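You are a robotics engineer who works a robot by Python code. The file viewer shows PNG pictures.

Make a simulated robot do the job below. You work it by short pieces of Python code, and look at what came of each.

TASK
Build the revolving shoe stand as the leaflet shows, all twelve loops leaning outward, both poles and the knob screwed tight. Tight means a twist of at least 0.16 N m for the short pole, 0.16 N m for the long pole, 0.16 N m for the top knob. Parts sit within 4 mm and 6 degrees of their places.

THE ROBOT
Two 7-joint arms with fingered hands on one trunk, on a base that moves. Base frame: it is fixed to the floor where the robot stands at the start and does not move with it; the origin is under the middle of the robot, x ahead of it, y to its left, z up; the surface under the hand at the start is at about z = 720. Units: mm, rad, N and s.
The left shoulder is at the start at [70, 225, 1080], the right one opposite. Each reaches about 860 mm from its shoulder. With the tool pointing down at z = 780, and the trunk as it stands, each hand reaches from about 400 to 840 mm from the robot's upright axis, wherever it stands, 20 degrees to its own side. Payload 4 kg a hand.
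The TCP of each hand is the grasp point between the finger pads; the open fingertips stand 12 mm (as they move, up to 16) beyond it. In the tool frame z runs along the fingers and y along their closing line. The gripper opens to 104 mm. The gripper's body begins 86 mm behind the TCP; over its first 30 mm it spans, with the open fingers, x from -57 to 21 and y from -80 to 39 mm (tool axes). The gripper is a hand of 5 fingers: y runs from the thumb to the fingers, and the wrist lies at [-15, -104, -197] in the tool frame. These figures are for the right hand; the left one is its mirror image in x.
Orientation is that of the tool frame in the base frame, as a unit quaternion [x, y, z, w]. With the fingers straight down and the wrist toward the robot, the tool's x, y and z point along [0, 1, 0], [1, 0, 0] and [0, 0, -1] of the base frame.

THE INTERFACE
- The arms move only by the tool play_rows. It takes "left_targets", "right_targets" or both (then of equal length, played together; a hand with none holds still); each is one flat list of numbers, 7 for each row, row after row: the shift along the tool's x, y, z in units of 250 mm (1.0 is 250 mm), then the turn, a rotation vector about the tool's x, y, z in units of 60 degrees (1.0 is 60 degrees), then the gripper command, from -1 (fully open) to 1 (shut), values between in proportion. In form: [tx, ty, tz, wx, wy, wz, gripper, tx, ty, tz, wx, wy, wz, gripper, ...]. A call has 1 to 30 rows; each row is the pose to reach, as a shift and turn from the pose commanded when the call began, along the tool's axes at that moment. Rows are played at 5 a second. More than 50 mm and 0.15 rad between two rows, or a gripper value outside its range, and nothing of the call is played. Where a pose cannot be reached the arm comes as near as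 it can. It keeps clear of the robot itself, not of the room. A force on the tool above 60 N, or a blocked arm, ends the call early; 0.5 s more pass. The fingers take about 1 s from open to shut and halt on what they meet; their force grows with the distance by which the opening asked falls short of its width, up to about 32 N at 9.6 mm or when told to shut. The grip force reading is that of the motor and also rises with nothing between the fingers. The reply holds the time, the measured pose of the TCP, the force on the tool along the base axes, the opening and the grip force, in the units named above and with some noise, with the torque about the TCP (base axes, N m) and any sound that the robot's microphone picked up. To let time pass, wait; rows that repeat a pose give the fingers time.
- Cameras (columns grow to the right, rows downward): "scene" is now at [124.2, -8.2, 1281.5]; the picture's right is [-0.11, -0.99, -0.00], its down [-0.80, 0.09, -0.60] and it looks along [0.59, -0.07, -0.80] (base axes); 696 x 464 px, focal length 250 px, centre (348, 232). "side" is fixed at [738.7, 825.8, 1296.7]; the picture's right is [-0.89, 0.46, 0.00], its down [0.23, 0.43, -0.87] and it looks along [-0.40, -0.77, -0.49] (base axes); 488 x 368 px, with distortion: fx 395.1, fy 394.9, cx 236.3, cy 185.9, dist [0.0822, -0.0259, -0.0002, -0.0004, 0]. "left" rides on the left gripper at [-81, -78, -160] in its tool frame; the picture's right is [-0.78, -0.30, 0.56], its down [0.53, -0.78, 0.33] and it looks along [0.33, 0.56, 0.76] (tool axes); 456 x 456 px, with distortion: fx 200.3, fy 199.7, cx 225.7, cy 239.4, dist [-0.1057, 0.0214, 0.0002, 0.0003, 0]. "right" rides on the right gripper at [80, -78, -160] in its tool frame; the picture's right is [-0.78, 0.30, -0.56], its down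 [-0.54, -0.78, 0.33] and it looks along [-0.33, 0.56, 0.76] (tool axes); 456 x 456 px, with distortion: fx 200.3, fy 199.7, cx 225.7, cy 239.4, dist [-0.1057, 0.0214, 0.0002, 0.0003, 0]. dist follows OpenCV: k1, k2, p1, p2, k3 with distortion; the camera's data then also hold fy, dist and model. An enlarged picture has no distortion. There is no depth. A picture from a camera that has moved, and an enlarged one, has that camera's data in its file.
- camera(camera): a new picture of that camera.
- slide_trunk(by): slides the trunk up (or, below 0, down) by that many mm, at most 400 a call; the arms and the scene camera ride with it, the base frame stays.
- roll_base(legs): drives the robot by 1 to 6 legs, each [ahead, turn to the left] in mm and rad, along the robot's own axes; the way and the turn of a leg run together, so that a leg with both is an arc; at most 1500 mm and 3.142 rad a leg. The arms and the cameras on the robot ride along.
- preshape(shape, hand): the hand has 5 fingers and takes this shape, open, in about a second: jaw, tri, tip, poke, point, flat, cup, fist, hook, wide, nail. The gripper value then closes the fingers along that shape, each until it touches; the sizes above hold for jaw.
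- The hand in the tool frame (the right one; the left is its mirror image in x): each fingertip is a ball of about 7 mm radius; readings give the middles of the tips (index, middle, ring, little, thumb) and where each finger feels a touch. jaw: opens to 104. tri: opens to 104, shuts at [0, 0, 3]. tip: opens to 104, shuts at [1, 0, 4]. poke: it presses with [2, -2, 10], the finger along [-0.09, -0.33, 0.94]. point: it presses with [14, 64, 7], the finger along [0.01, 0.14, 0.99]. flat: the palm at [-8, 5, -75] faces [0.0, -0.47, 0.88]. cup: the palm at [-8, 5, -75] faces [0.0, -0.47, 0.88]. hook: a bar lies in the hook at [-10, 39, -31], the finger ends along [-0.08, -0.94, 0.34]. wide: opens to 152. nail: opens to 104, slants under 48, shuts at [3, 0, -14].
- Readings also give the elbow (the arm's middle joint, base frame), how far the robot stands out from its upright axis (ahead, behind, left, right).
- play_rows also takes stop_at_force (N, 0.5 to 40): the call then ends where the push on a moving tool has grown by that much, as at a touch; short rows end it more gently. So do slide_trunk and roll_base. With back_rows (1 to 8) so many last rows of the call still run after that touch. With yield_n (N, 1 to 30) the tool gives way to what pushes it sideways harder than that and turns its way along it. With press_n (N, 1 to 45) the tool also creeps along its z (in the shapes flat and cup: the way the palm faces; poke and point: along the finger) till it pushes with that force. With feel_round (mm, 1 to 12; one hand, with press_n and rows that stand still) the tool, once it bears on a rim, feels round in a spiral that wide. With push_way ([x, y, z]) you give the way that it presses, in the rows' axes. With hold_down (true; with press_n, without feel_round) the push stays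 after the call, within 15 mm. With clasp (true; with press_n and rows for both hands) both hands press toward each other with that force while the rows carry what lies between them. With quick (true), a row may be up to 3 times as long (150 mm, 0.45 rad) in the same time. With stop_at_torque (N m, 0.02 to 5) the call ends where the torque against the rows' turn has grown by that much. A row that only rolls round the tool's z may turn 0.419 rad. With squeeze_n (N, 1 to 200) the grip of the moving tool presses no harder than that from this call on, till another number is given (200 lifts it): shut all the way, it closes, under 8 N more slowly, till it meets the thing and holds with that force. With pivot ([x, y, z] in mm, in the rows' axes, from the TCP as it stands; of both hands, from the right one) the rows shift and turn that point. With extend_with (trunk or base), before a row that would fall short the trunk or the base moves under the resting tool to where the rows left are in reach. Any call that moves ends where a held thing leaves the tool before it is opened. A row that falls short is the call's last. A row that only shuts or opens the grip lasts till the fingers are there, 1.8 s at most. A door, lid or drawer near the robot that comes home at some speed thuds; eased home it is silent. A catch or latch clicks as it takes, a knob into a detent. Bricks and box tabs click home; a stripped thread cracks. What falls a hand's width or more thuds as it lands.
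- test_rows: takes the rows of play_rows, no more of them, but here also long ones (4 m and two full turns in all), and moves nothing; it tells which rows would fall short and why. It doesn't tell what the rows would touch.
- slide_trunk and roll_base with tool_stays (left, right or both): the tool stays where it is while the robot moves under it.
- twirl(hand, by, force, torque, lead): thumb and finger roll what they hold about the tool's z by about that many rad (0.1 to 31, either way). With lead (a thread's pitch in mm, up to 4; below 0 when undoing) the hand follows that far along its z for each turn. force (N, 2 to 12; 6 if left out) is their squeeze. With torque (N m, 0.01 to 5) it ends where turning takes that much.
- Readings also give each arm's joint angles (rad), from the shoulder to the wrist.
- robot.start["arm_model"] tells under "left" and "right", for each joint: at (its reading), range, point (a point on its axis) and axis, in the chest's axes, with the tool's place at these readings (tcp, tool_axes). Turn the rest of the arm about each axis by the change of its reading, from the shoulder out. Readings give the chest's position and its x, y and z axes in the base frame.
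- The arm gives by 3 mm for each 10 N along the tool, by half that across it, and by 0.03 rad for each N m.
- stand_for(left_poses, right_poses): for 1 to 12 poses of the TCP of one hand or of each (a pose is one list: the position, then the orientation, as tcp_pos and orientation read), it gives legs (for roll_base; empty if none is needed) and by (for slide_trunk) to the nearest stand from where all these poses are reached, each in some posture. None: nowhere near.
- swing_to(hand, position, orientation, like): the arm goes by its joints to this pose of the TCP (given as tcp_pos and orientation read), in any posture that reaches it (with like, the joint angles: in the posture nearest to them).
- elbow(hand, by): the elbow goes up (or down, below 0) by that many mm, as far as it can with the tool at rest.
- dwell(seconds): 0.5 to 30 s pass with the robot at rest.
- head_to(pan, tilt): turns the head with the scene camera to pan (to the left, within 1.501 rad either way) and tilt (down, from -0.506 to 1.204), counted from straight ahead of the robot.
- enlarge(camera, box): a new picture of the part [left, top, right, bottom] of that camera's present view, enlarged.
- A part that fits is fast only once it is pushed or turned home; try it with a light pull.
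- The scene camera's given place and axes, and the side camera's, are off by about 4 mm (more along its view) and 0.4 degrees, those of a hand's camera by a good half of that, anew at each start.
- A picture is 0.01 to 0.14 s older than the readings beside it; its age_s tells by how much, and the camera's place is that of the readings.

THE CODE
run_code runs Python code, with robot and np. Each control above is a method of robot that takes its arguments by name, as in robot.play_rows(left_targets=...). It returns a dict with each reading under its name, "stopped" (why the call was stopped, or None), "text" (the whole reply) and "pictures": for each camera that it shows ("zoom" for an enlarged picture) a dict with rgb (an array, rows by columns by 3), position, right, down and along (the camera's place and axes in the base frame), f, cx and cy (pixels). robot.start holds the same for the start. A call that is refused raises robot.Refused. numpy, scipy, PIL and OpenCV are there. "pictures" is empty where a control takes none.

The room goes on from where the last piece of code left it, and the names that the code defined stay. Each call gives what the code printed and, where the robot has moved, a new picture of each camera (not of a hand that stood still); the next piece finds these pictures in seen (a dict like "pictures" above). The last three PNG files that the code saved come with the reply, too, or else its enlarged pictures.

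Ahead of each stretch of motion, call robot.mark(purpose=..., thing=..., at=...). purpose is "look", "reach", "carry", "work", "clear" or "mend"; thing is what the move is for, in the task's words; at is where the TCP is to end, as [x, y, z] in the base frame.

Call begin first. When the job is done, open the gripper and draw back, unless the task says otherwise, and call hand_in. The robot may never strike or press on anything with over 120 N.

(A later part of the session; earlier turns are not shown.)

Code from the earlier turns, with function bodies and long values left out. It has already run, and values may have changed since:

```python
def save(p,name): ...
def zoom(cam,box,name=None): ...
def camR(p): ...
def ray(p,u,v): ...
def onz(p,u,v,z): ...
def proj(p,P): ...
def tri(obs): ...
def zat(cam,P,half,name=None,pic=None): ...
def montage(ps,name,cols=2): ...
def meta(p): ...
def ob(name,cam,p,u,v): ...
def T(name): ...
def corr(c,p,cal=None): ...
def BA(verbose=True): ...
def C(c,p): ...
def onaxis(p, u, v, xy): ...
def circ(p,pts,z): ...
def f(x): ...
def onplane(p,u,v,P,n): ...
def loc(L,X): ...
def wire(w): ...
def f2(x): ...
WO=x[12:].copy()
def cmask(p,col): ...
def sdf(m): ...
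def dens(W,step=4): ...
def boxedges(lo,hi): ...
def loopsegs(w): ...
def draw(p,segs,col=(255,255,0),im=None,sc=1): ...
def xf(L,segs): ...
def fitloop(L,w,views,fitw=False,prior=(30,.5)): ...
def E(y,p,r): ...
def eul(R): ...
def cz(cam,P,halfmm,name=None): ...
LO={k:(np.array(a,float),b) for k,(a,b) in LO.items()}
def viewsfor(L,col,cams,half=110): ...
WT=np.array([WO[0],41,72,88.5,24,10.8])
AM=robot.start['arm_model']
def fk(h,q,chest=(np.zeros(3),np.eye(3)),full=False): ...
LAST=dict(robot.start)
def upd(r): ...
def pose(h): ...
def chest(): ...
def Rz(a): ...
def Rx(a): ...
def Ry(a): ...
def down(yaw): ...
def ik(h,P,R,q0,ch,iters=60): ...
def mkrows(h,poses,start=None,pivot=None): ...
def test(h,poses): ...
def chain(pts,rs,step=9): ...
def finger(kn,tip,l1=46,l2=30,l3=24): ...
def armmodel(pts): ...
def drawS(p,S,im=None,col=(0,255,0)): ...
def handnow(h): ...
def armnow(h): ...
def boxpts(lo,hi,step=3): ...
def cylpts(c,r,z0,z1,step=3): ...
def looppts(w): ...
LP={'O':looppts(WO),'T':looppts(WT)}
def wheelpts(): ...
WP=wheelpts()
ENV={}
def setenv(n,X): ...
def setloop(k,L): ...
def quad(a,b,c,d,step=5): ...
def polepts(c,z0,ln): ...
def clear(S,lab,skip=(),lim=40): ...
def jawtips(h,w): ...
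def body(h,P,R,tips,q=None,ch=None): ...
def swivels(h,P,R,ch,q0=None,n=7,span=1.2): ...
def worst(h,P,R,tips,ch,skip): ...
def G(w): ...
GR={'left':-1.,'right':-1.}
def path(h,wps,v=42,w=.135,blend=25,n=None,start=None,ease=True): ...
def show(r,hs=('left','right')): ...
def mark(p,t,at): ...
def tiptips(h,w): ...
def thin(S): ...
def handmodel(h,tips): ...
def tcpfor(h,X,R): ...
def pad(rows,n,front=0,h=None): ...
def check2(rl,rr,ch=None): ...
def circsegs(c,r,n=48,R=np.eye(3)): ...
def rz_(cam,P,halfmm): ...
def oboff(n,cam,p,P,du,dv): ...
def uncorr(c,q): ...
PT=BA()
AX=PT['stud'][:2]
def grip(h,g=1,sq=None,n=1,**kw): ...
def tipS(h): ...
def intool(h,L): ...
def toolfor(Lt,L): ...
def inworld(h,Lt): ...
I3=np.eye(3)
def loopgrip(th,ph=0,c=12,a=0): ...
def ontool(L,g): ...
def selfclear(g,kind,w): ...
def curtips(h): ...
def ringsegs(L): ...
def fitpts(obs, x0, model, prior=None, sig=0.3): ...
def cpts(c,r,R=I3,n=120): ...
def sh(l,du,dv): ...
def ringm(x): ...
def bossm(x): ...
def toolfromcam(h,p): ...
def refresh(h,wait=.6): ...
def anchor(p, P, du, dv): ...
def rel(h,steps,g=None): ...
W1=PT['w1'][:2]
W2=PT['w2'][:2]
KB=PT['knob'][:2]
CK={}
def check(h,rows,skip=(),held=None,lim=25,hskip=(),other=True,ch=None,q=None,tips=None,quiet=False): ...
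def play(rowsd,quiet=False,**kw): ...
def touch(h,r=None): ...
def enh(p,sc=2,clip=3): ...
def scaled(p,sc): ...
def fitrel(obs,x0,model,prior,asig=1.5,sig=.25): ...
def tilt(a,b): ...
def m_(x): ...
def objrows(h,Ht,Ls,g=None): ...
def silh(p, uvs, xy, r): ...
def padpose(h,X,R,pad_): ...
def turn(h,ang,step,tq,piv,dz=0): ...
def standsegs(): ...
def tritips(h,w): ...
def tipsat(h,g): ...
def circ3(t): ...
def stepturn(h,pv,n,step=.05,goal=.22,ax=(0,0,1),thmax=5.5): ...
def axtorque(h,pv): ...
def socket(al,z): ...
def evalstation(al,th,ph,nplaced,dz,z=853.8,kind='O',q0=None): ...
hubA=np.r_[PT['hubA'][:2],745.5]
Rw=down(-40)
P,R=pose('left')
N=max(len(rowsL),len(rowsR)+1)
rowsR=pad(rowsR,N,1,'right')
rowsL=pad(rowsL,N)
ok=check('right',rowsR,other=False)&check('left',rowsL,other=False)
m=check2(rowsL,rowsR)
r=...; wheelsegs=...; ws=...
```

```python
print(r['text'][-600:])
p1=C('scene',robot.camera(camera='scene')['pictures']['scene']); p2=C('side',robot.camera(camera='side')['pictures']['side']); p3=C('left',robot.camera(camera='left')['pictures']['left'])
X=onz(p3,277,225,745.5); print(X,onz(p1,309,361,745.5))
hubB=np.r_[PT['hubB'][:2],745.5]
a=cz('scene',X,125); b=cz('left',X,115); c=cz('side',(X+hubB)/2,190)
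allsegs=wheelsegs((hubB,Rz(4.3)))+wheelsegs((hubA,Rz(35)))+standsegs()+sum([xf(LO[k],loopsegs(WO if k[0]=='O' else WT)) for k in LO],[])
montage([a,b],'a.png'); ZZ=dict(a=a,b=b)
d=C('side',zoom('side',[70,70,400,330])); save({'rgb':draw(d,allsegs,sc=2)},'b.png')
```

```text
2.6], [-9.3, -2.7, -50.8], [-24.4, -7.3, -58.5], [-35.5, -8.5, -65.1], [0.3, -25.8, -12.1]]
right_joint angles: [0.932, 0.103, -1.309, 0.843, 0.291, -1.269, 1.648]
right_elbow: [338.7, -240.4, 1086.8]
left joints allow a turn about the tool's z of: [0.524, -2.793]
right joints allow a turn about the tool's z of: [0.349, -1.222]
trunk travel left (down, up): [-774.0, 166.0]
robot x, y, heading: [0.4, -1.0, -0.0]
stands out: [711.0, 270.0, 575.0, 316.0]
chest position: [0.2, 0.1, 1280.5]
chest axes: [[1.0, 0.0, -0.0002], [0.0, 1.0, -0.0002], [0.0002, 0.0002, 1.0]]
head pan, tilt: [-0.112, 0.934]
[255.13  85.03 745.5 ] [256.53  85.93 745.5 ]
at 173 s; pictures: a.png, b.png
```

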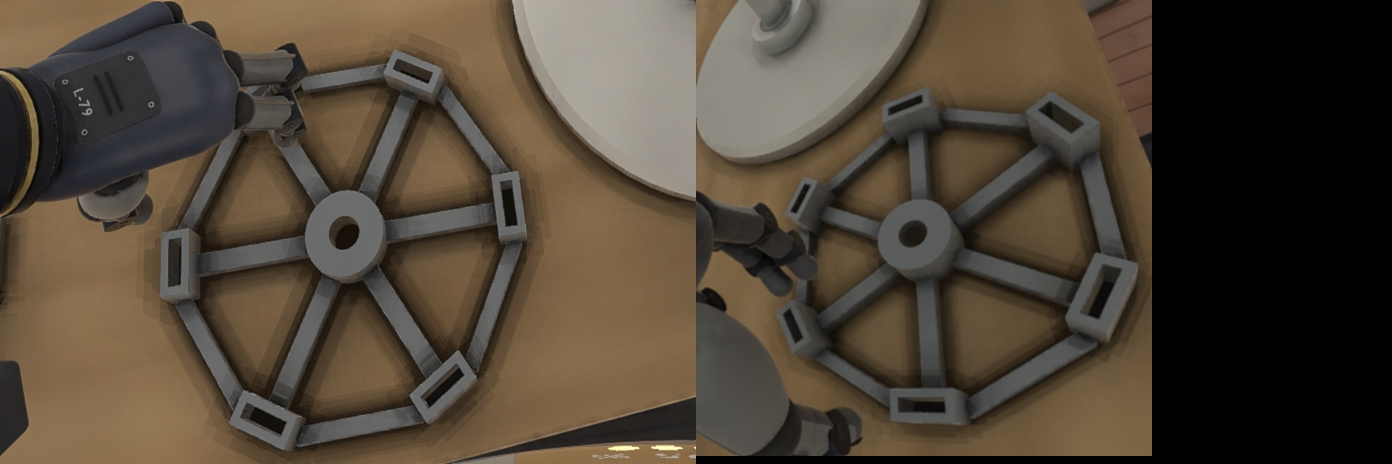

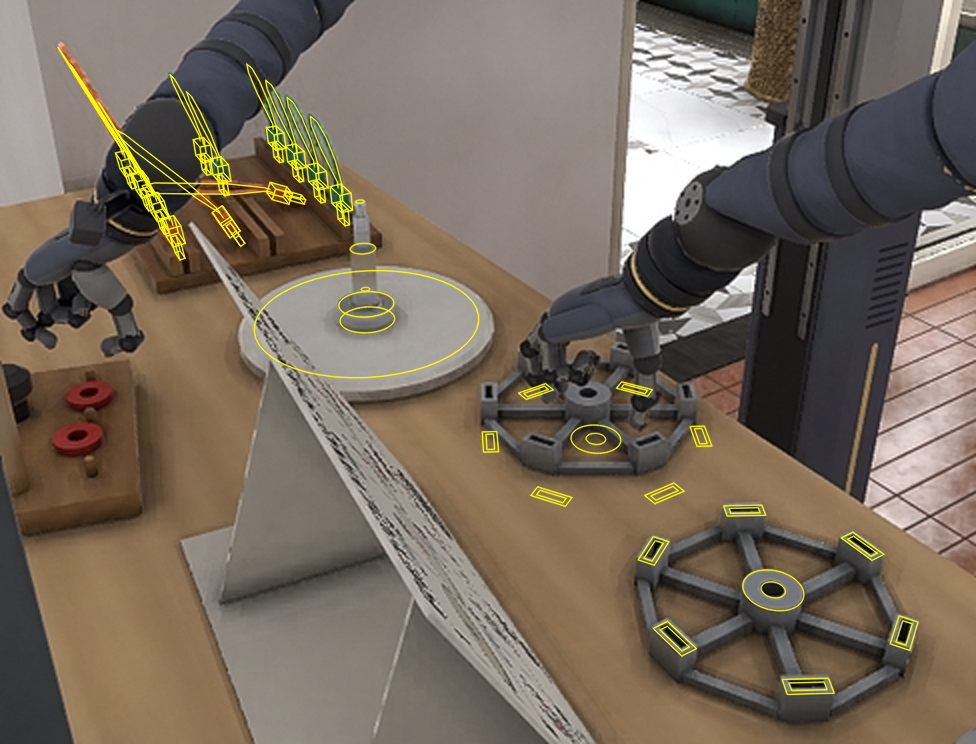

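```python
def fitwheel(obs,L0,zfix=True):
    # obs: (picture, index or 'hub', (u,v)); socket k lies at yaw+60k
    yaw0=eul(L0[1])[0]
    def model(x):
        R=tilt(x[4],x[5])@Rz(x[3]); d={'hub':x[:3]}
        for k in range(6): d[k]=x[:3]+R@Rz(60*k)@[90,0,0]
        return d
    x,qs=fitrel([(p,k,[uv]) for p,k,uv in obs],list(L0[0])+[yaw0,0,0],model,[20,20,1 if zfix else 5,20,.1 if zfix else 3,.1 if zfix else 3],asig=.8,sig=.4)
    return (x[:3],tilt(x[4],x[5])@Rz(x[3]))
a,b=ZZ['a'],ZZ['b']
WA=fitwheel([(a,'hub',(343,232)),(a,5,(412,70)),(a,4,(507,206)),(a,3,(445,388)),(a,2,(263,420)),(a,1,(175,264)),(b,'hub',(912-696,233)),(b,4,(906-696,104)),(b,3,(1056-696,115)),(b,2,(1101-696,296)),(b,1,(922-696,406)),(b,0,(794-696,323)),(b,5,(801-696,199))],(X,Rz(35)))
hubA=WA[0]; setenv('whA',WP@WA[1].T+hubA)
rowsL=path('left',[(np.r_[hubA[:2],782],down(-63))]); rowsR=path('right',[(pose('right')[0]+[-3,-5,10],Rw)],n=len(rowsL))
if check('left',rowsL):
    mark('reach','lower wheel',np.r_[hubA[:2],743]); r=play({'left':rowsL,'right':rowsR})
    mark('reach','red washer',np.r_[W2,755]); r=upd(robot.preshape(shape='tri',hand='right')); GR['right']=-1; print(LAST['right_fingertips'])
    rows=path('right',[(np.r_[W2+[-1,-1],796],Rw,G(60)),padpose('right',np.r_[W2,762],Rw,[0,-1,3.5])+(G(56),)],v=14,blend=0); check('right',rows)
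```

```text
fit [254.65  87.21 745.85  32.71  -0.05   0.02] sd [0.57 1.35 0.71 0.14 0.12 0.1 ] shifts [ 1.2   0.16 -0.17  1.3 ] rms 0.88 max 2.4
left 4 rows; ik err 0.2 joint margin 0.36 j 4 q [ 0.82  0.86 -1.99  2.15 -0.01 -0.66  0.89] elbow [ 231.26  464.39 1118.82] 
   {}
left [255.8  86.1 783.5] R [-63.18   0.16  -0.2 ] w 64.7 ff 0.0 F [-0.8, 0.0, -0.5] T [0.01, 0.01, 0.01] el [232.1, 464.5, 1115.7]
right [ 652.9 -114.   800.2] R [-40.1   -0.04   0.36] w 50.2 ff 0.1 F [0.5, 0.3, 0.6] T [0.01, -0.01, 0.02] el [341.9, -255.5, 1088.9]
t 174.3 stopped: None ["left joints allow a turn about the tool's z of: [0.698, -2.618]", "right joints allow a turn about the tool's z of: [0.524, -1.222]"] chest z 1277.9
[[6.7, 56.7, 3.5], [-8.8, 50.6, 4.6], [-24.9, -6.8, -56.7], [-35.8, -8.4, -61.7], [1.2, -57.8, 1.8]]
right 5 rows; ik err 0.2 joint margin 0.46 j 2 q [ 0.93  0.06 -1.35  0.73  0.31 -1.18  1.66] elbow [ 337.29 -225.8  1083.12] 
   {'knob': (0.9, 'f0', 4.0), 'pegs': (15.4, 'f1', 4.0), 'w2': (9.4, 'th', 4.0), 'block': (8.2, 'f1', 4.0)}
at 175 s; pictures: scene, right, left, side
```

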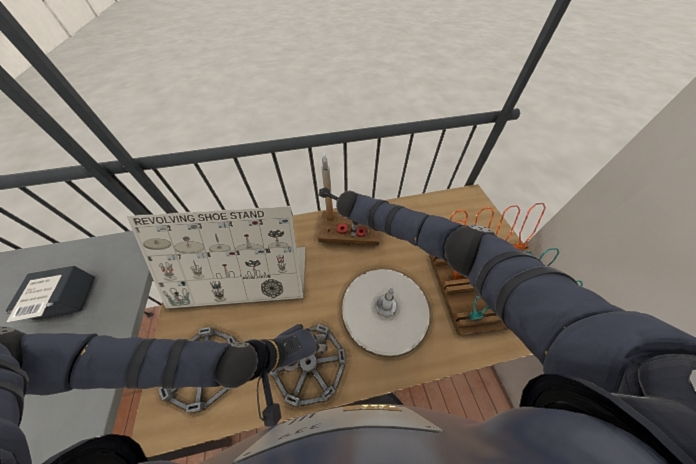

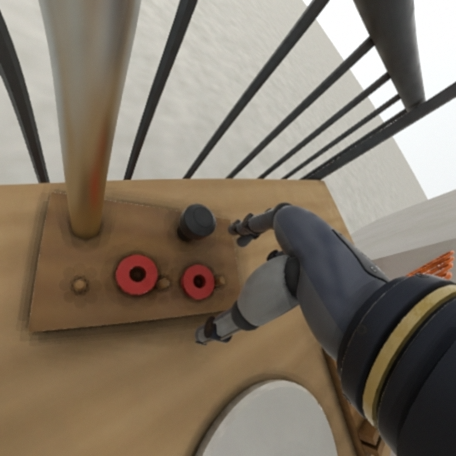

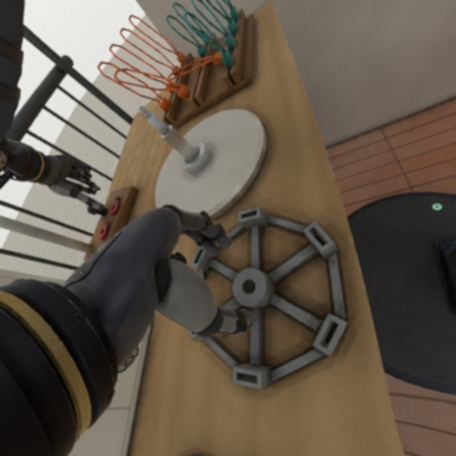

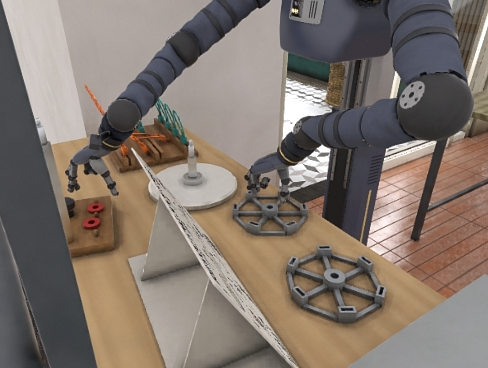

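```python
for yw in(-45,-50,-55,-60):
    P,R=padpose('right',np.r_[W2,751.5],down(yw),[0,-1,3.5]); print(yw,clear(*body('right',P,R,tritips('right',52)),skip=('block','w2'),lim=20))
Rw=down(-52)
rows=path('right',[(np.r_[W2+[-1,-1],794],Rw,G(56)),padpose('right',np.r_[W2,760],Rw,[0,-1,3.5])+(G(53),)],v=14,blend=0)
if check('right',rows) and CK['right']['best'].get('knob',(9,))[0]>2:
    r=play({'right':rows})
    a=cz('right',np.r_[W2,755],45); c=cz('side',np.r_[W2,760],45)
    def tipS(h):
        P,R=pose(h); t=np.array(LAST[h+'_fingertips']); t=t[t[:,2]>-25]; return np.c_[t@R.T+P,[7]*len(t)]
    montage([drawS(a,tipS('right'),draw(a,ws)),drawS(c,tipS('right'),draw(c,ws))],'a.png'); print(tipS('right'))
```

```text
-45 {'knob': (4.4, 'f0'), 'pegs': (11.4, 'f1')}
-50 {'knob': (8.7, 'f0'), 'pegs': (9.1, 'f1')}
-55 {'knob': (13.0, 'f0'), 'pegs': (6.8, 'f1')}
-60 {'lp': (11.8, 'cam'), 'knob': (17.2, 'f0'), 'pegs': (4.5, 'f1')}
right 6 rows; ik err 0.2 joint margin 0.34 j 2 q [ 0.95 -0.06 -1.31  0.52  0.31 -1.23  1.78] elbow [ 339.89 -185.09 1090.85] 
   {'knob': (10.7, 'f0', 5.0), 'pegs': (9.0, 'f1', 4.5), 'w2': (7.6, 'th', 5.0), 'block': (6.2, 'f1', 5.0)}
right [ 656.2 -109.9  766.5] R [-51.83  -0.04   0.11] w 51.4 ff 0.0 F [0.0, 0.3, 0.3] T [0.01, 0.05, 0.02] el [339.8, -186.4, 1092.0]
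t 177.3 stopped: None ["right joints allow a turn about the tool's z of: [0.0, -1.396]"] chest z 1279.4
[[ 683.43 -129.96  762.84    7.  ]
 [ 669.25 -141.37  763.3     7.  ]
 [ 636.01  -84.05  762.98    7.  ]]
at 177 s; pictures: scene, right, side, a.png
```

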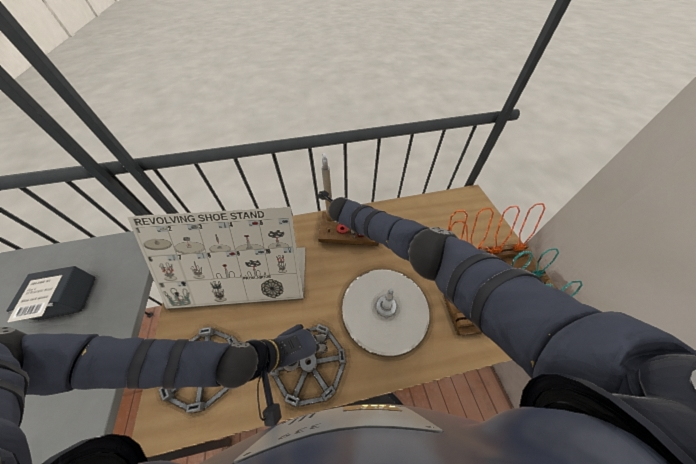

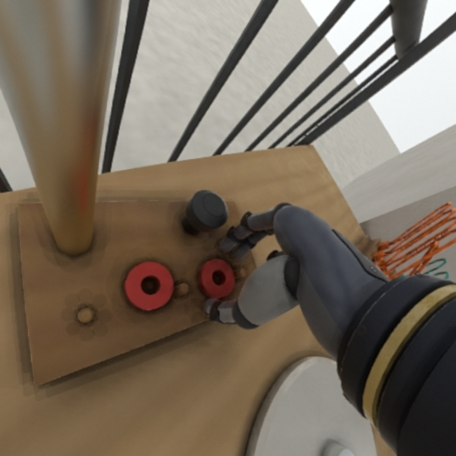

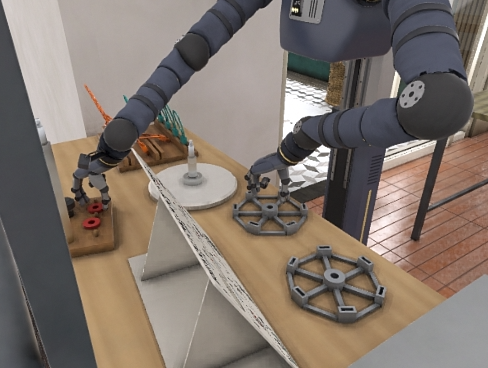

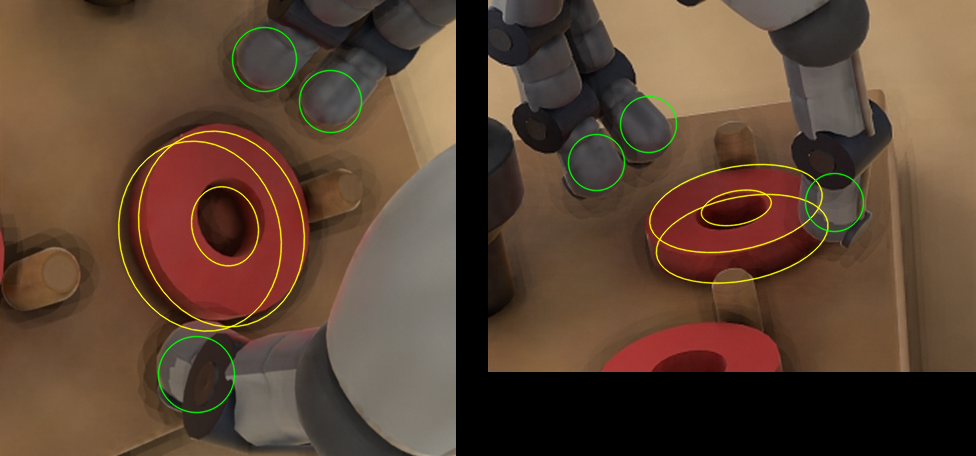

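```python
r=play({'right':rel('right',[(.4,-.5,-4),(.6,-.8,-8),(.6,-.8,-11),(.6,-.8,-13.5),(.6,-.8,-16)])},stop_at_force=2.5); print(touch('right'))
r=grip('right',1,9); print(touch('right'))
```

```text
right [ 656.7 -112.4  757. ] R [-51.83  -0.15   0.07] w 53.8 ff 0.0 F [-0.6, 0.1, 1.1] T [0.02, -0.03, 0.0] el [338.1, -172.5, 1097.0]
t 178.6 stopped: stopped in row 4 (right hand): the force on the tool changed by as much as was asked; the commanded pose now lies on the row's line, as far along as the tool got ["right joints allow a turn about the tool's z of: [0.0, -1.222]", "stopped in row 4 (right hand): the force on the tool changed by as much as was asked; the commanded pose now lies on the row's line, as far along as the tool got"] chest z 1279.3
None
right [ 656.5 -111.9  757.2] R [-51.83  -0.04   0.11] w 40.7 ff 0.0 F [-0.3, 0.5, 1.1] T [0.03, 0.01, -0.01] el [338.1, -172.5, 1097.0]
t 179.3 stopped: None ["right joints allow a turn about the tool's z of: [0.0, -1.222]"] chest z 1279.4
[9.8, 26.4, 4.2] [0.3, -30.0, 3.5]
[None, None, None, None, [4.4, -32.5, 11.7]]
at 179 s; pictures: scene, right, side
```

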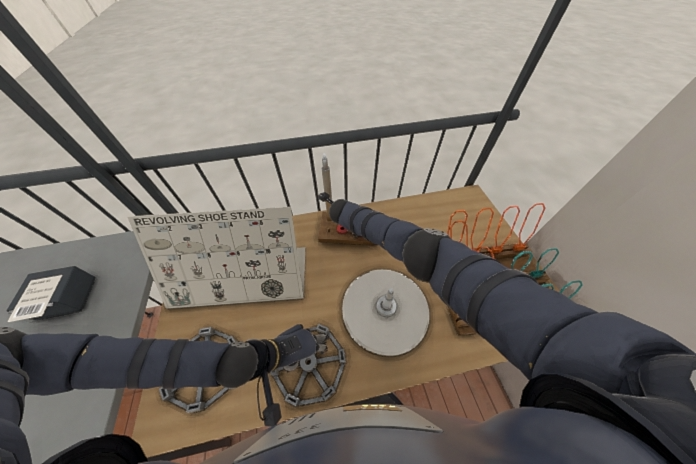

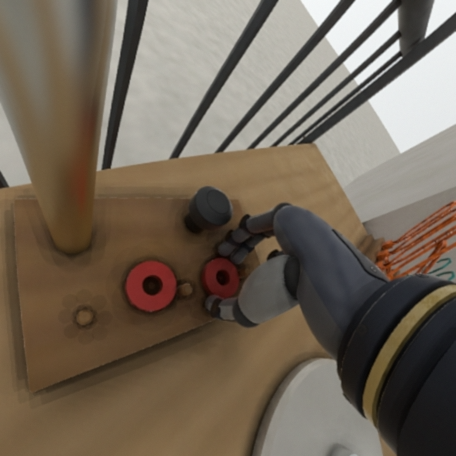

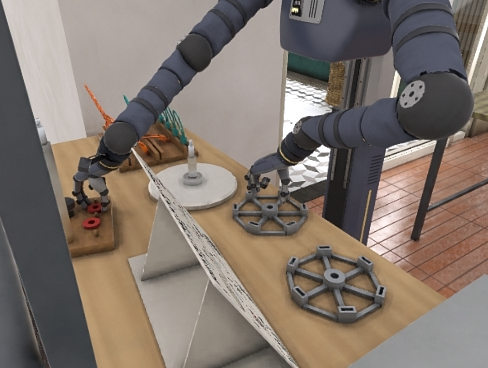

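```python
r=grip('right',1,9,n=2); print(touch('right'))
a=cz('right',np.r_[W2,755],45); c=cz('side',np.r_[W2,760],45)
montage([draw(a,ws),draw(c,ws)],'a.png')
```

```text
right [ 656.5 -112.1  757.1] R [-51.83  -0.04   0.11] w 31.0 ff 9.2 F [-0.7, 0.2, 0.7] T [0.02, 0.03, 0.01] el [338.1, -172.5, 1097.0]
t 180.2 stopped: None ["right joints allow a turn about the tool's z of: [0.0, -1.222]"] chest z 1279.4
[8.7, 19.8, 3.7] [0.0, -25.1, 3.3]
[[5.7, 15.7, 3.7], [-7.9, 16.1, 4.2], None, None, [-1.6, -20.6, 5.2]]
at 180 s; pictures: scene, right, side, a.png
```

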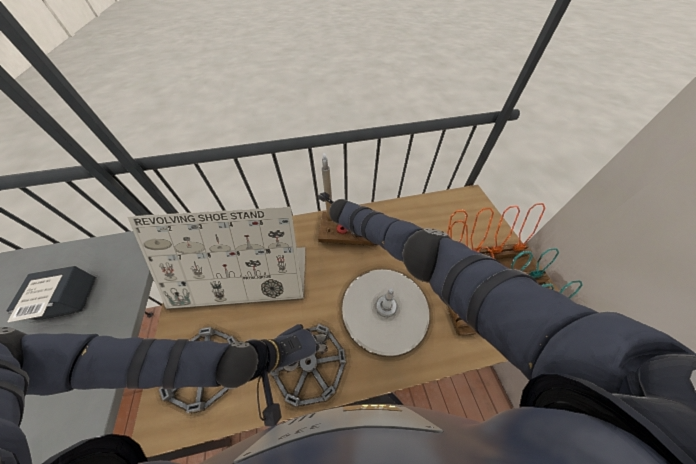

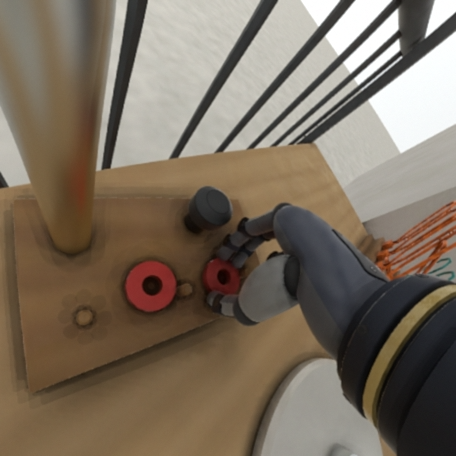

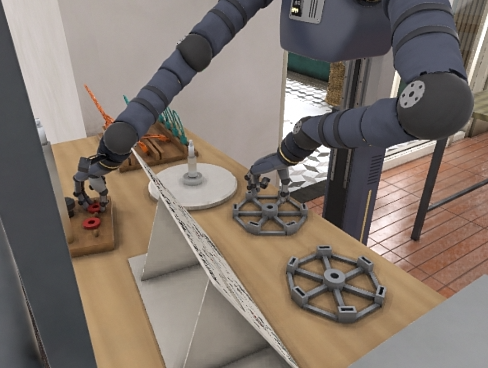

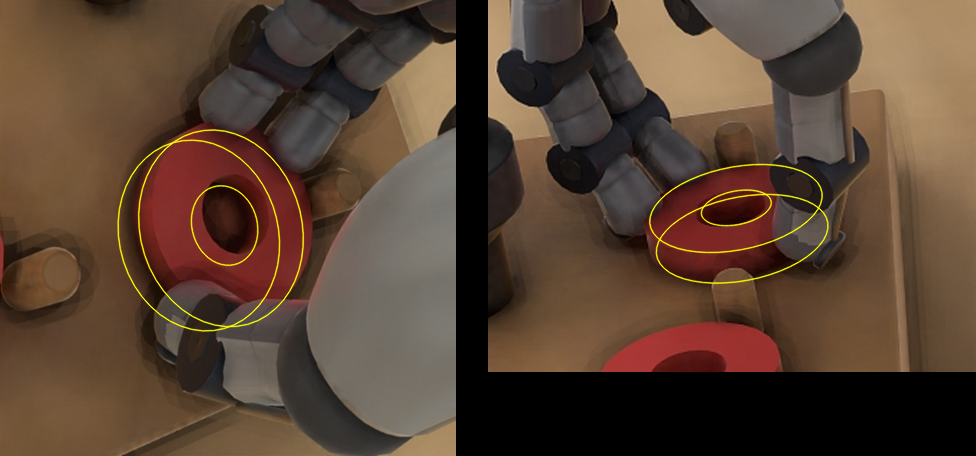

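```python
c_=circ3(touch('right')); print(c_)
Ht=(np.r_[c_,4.0],pose('right')[1].T)
mark('carry','red washer',np.r_[AX,833])
r=play({'right':rel('right',[(0,0,4),(0,0,12),(0,0,22),(-2,0,34)])}); print(touch('right'))
def washsegs(L): return xf(L,circsegs([0,0,0],19.2)+circsegs([0,0,0],8.2)+circsegs([0,0,-8],19.2))
L=inworld('right',Ht)
a=cz('right',L[0],40); c=cz('side',L[0],40)
montage([draw(a,washsegs(L)),draw(c,washsegs(L))],'a.png')
```

```text
[-1.62 -1.71]
right [ 654.9 -112.3  790. ] R [-51.83  -0.15   0.07] w 29.9 ff 9.3 F [1.6, 0.4, -0.4] T [-0.02, 0.02, 0.03] el [345.3, -212.4, 1098.2]
t 181.6 stopped: None ["right joints allow a turn about the tool's z of: [0.175, -1.396]"] chest z 1279.3
[[6.0, 16.2, 3.9], [-7.2, 16.0, 4.2], None, None, [-1.0, -20.1, 5.2]]
at 182 s; pictures: scene, right, side, a.png
```

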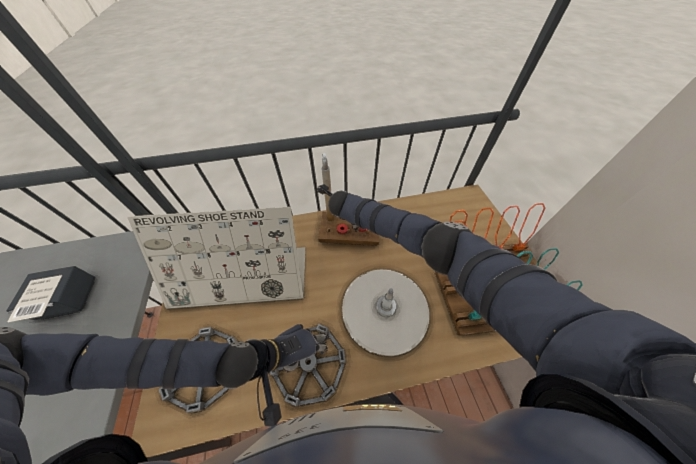

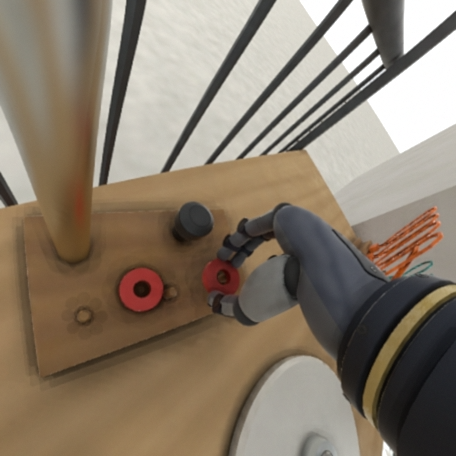

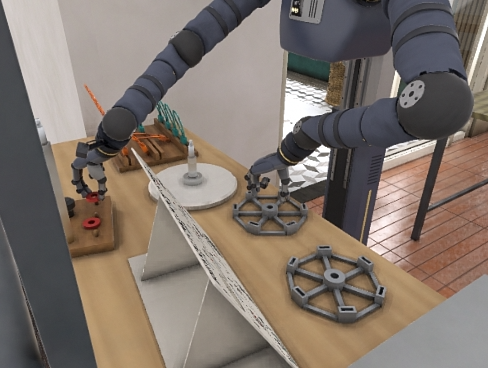

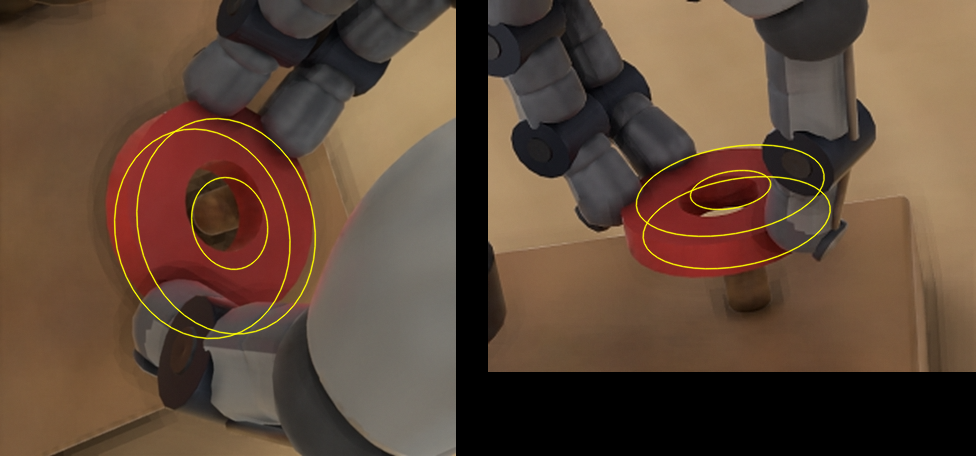

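```python
Ht=(np.array([0.,0.6,4.3]),Ht[1]); ENV.pop('w2',None)
held=cylpts((0,0),20,-8,0,5)@Ht[1].T+Ht[0]
wp=[toolfor(Ht,([610,-122,850],Rz(12))),toolfor(Ht,([470,-140,905],Rz(45))),toolfor(Ht,(np.r_[AX+[6,0],903],Rz(62))),toolfor(Ht,(np.r_[AX,883],Rz(62)))]
rows=path('right',wp,blend=25,v=38)
if check('right',rows,held=held,tips=curtips('right')):
    r=play({'right':rows}); L=inworld('right',Ht); print(L[0],eul(L[1]),touch('right'))
    ps=scaled(cz('side',np.r_[AX,865],38),1.5); pr=scaled(cz('right',np.r_[AX,865],38),1.5); pl=scaled(cz('left',np.r_[AX,865],38),1.5)
    def spsegs(): return circsegs(np.r_[AX,820.3],12.5)+circsegs(np.r_[AX,854.3],7)+circsegs(np.r_[AX,870.3],4.2)
    montage([draw(p,spsegs(),(0,255,0),draw(p,washsegs(L))) for p in(ps,pr,pl)],'a.png'); montage([ps,pr,pl],'b.png')
```

```text
right 11 rows; ik err 0.1 joint margin 0.16 j 4 q [ 0.86  0.95 -1.62  2.34  0.18 -1.28  1.43] elbow [ 228.13 -479.42 1141.73] 
   {'sp': (13.2, 'f0', 10.0), 'sp*': (12.8, 'held', 10.0)}
right [ 375.9 -143.7  888.7] R [10.14  0.13  0.34] w 11.9 ff 0.1 F [-1.3, -0.5, -0.6] T [-0.04, 0.01, -0.03] el [225.7, -478.8, 1139.6]
t 184.5 stopped: stopped in row 11 (right hand): the held thing left the tool; the commanded pose is now the measured one ["right joints allow a turn about the tool's z of: [0.873, -1.047]", 'stopped in row 11 (right hand): the held thing left the tool; the commanded pose is now the measured one'] chest z 1280.5
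[ 376.48 -143.57  884.4 ] [61.97 -0.07  0.28] None
at 185 s; pictures: scene, right, side, a.png, b.png
```

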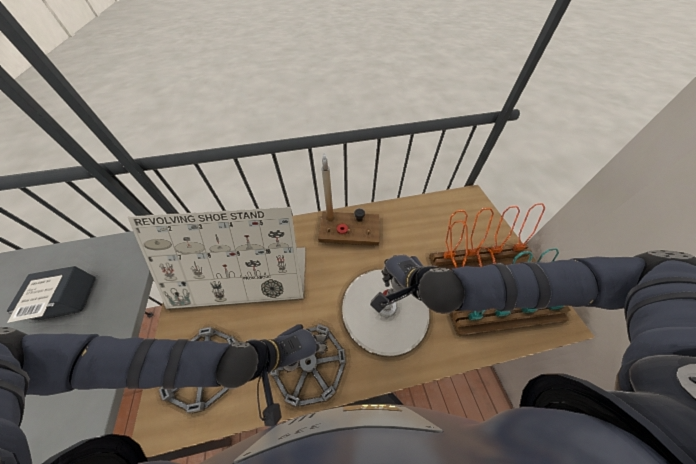

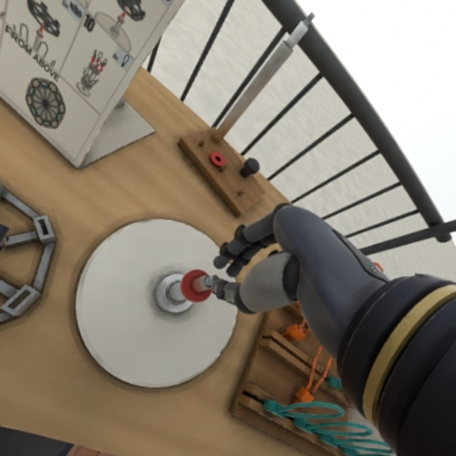

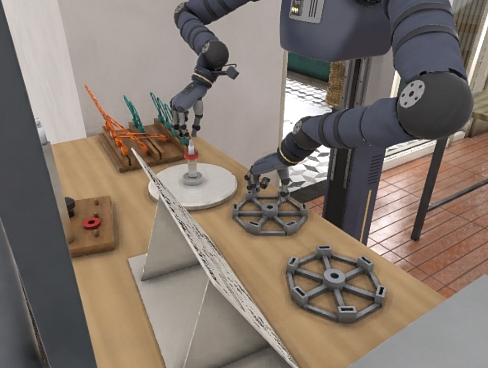

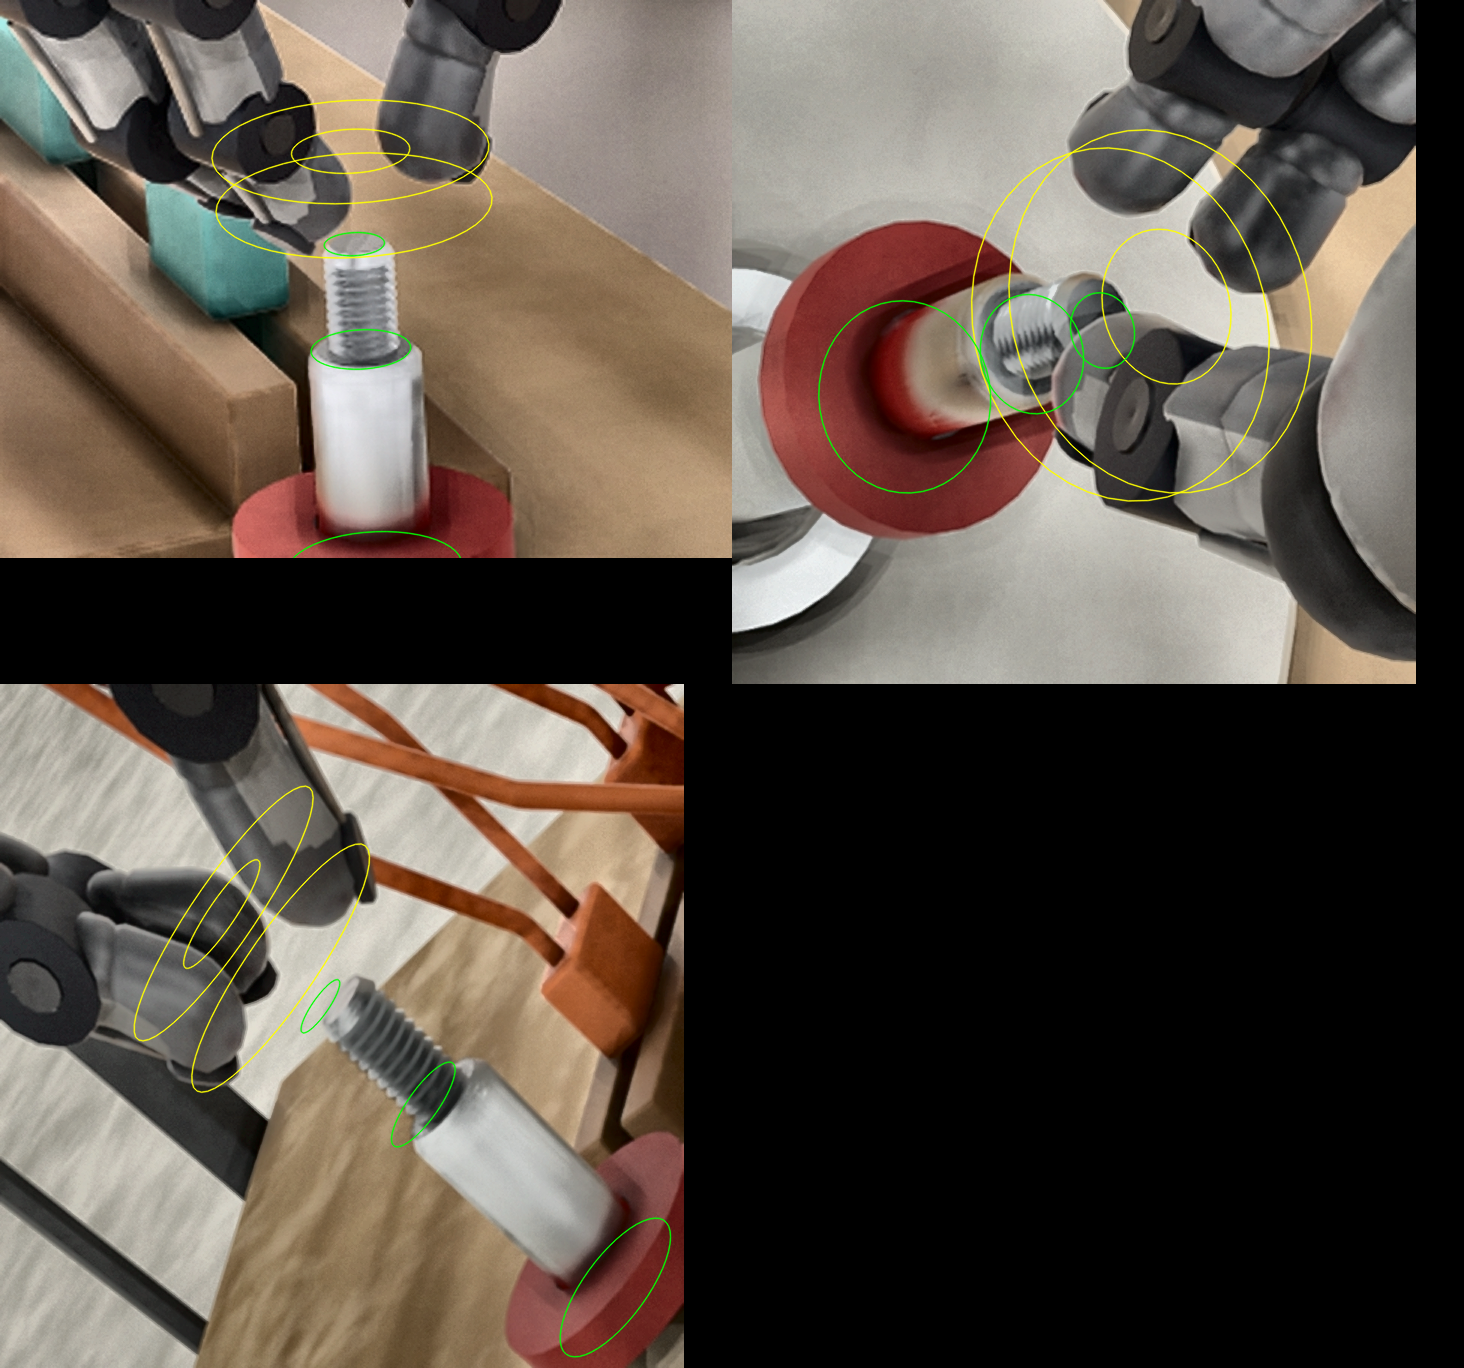

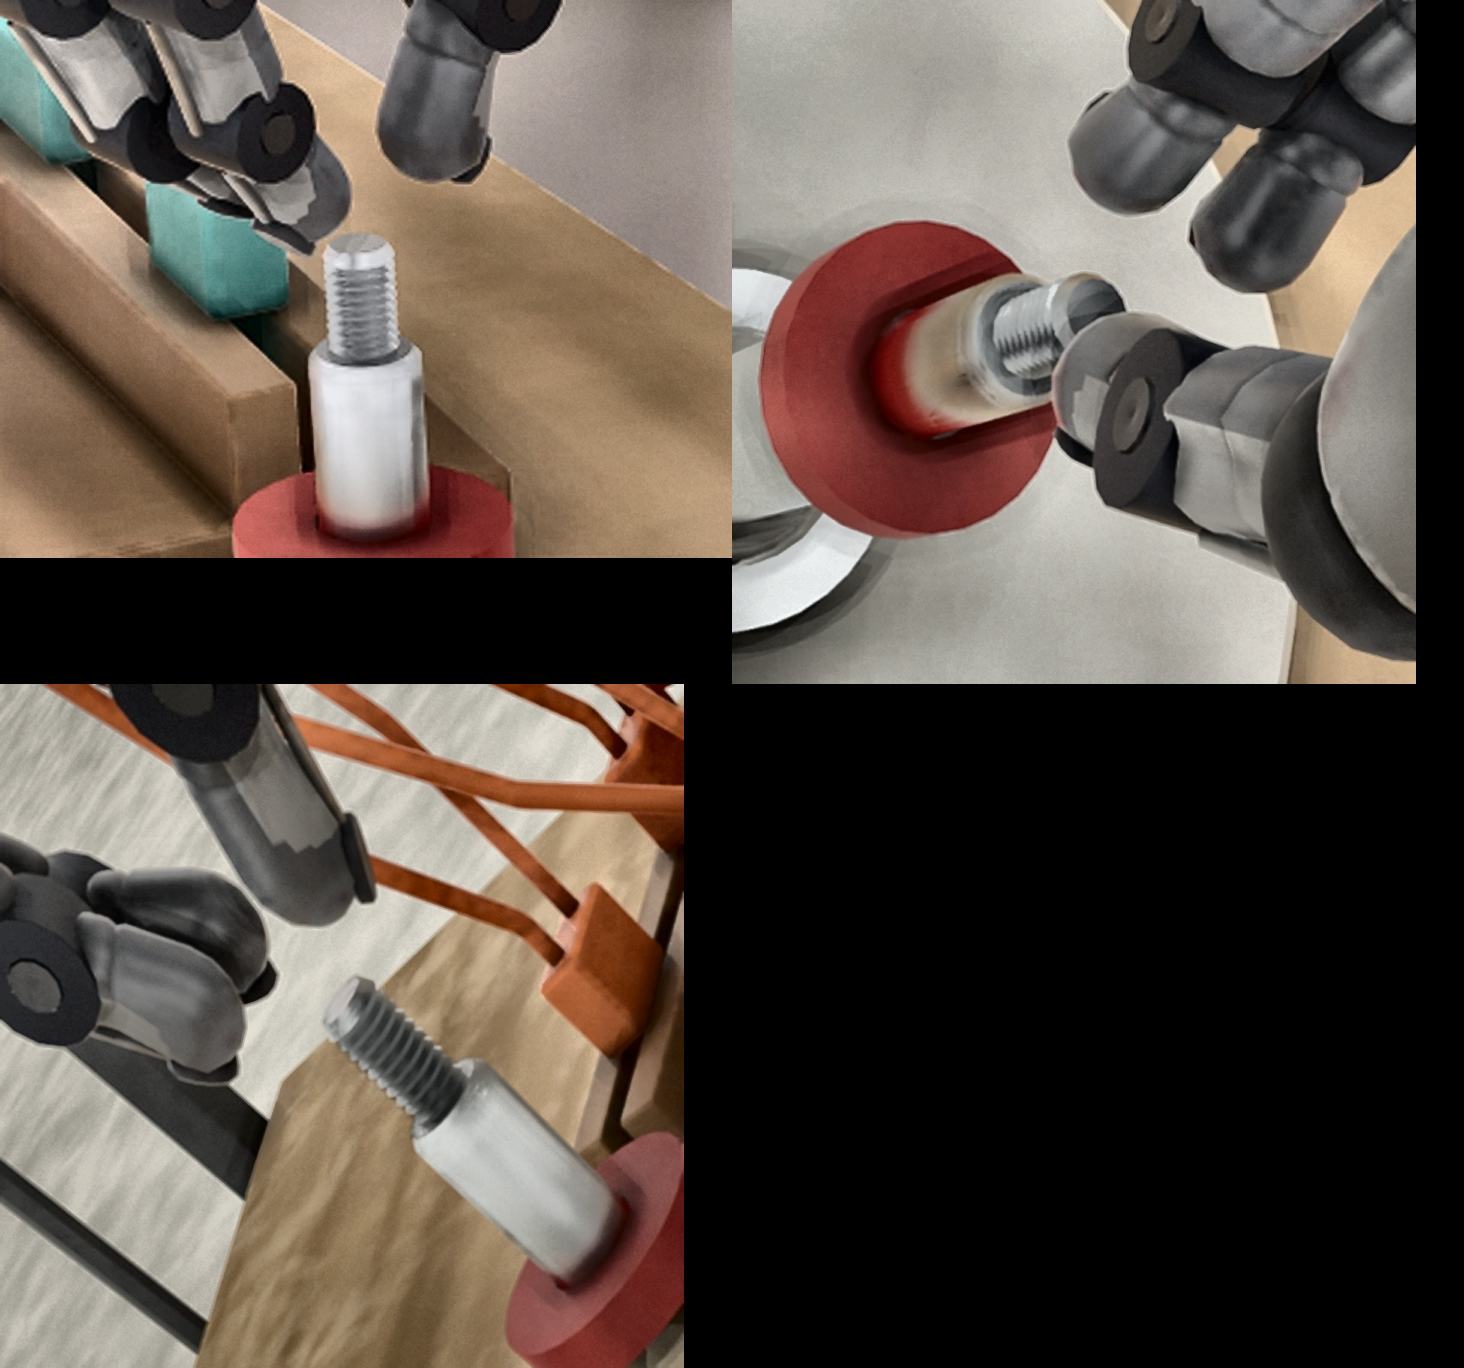

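```python
pA=scaled(cz('side',np.r_[AX,825],40),1.5)
b=cz('left',hubA,115); c=cz('side',hubA,100); a=cz('scene',hubA,115)
montage([draw(pA,washsegs((np.r_[AX,828.3],I3))),draw(b,wheelsegs(WA)),draw(c,wheelsegs(WA)),draw(a,wheelsegs(WA))],'a.png')
```

```text
at 185 s; pictures: a.png
```

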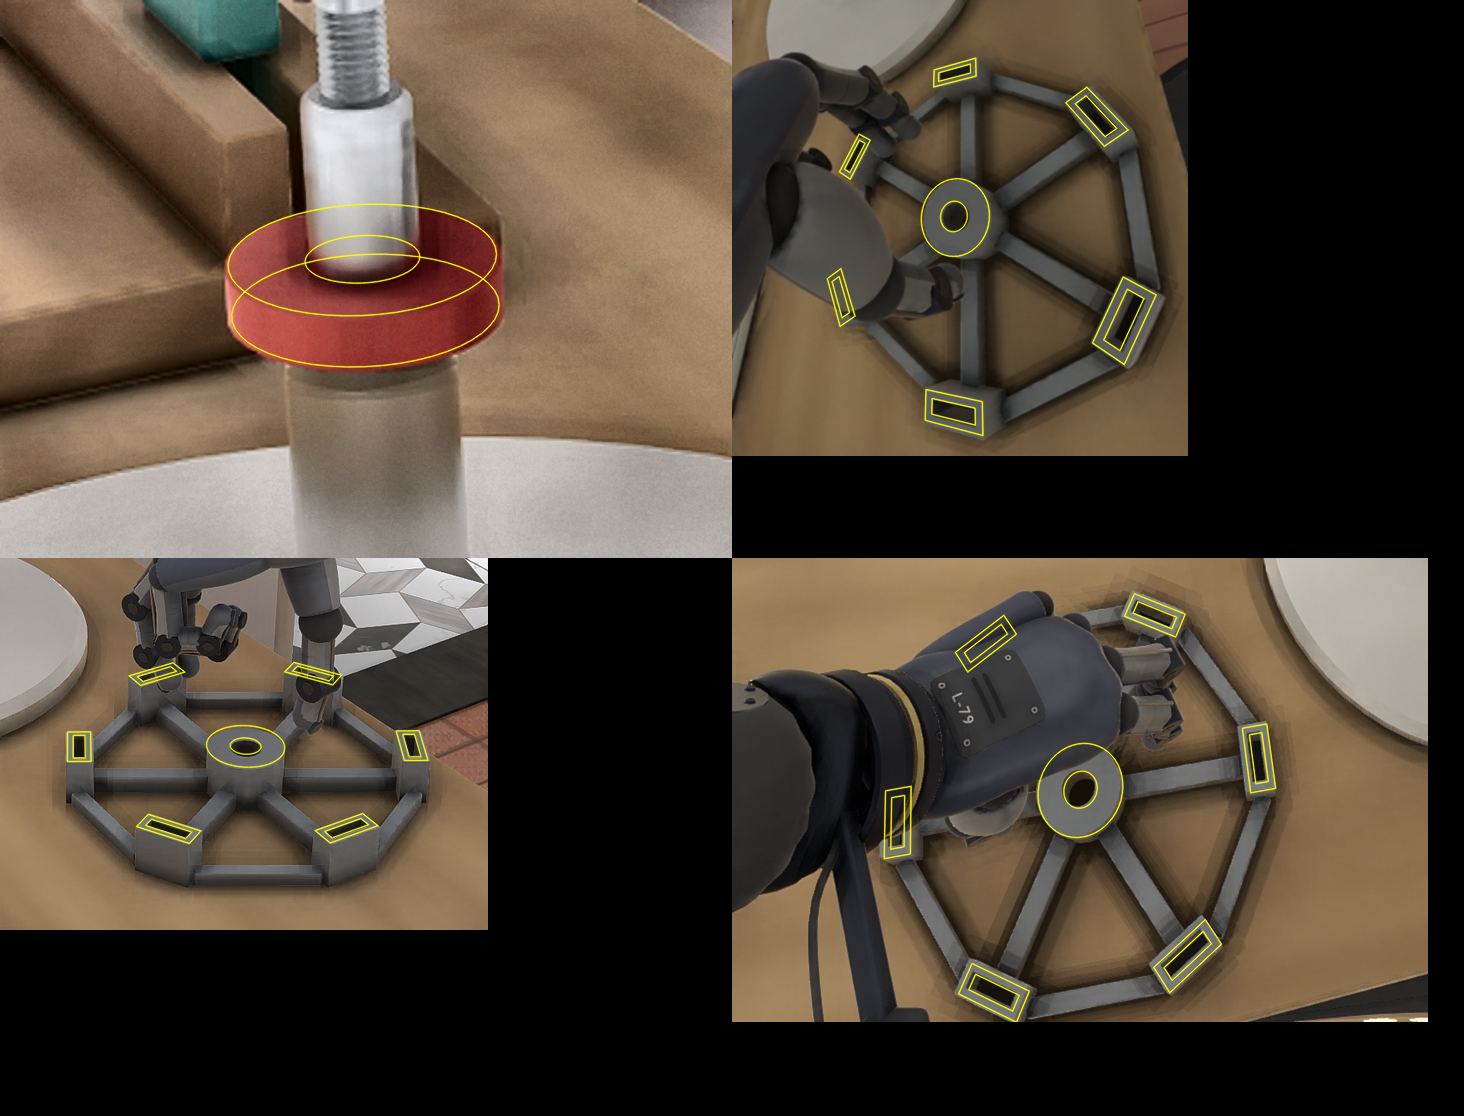

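```python
setenv('sp',np.r_[polepts(AX,760.2,60),cylpts(AX,20,820,828)])
mark('reach','lower wheel',np.r_[hubA[:2],743])
T1=padpose('left',np.r_[hubA[:2],748],down(-63),[0,-1,3.5])
r=play({'left':path('left',[T1+(G(60),)],v=16)})
r=play({'left':rel('left',[(0,0,-4),(0,0,-7),(0,0,-8.5)])},stop_at_force=2.5)
r=grip('left',1,16,n=2); print(touch('left'))
```

```text
left [255.5  85.4 750.3] R [-63.07   0.05  -0.22] w 59.4 ff 0.0 F [0.1, 0.0, -0.1] T [-0.03, 0.02, 0.02] el [225.8, 453.8, 1100.0]
t 186.0 stopped: None ["left joints allow a turn about the tool's z of: [0.698, -2.618]"] chest z 1280.5
left [256.5  84.8 742.4] R [-63.29   0.14  -0.09] w 59.4 ff 0.1 F [0.5, -1.2, -0.5] T [0.0, -0.07, 0.03] el [225.8, 451.5, 1094.1]
t 187.0 stopped: None ["left joints allow a turn about the tool's z of: [0.698, -2.793]"] chest z 1280.5
left [256.4  85.1 742.3] R [-63.07   0.05  -0.22] w 29.5 ff 11.9 F [0.1, 0.0, -0.7] T [-0.01, -0.03, -0.01] el [225.0, 453.0, 1093.3]
t 189.5 stopped: None ["left joints allow a turn about the tool's z of: [0.698, -2.793]"] chest z 1280.5
[-9.0, 15.6, 3.7] [0.8, -31.7, 2.7]
[[-7.8, 12.4, 4.3], [5.4, 12.1, 3.8], None, None, [-1.4, -26.8, 2.7]]
at 190 s; pictures: scene, right, left, side
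```

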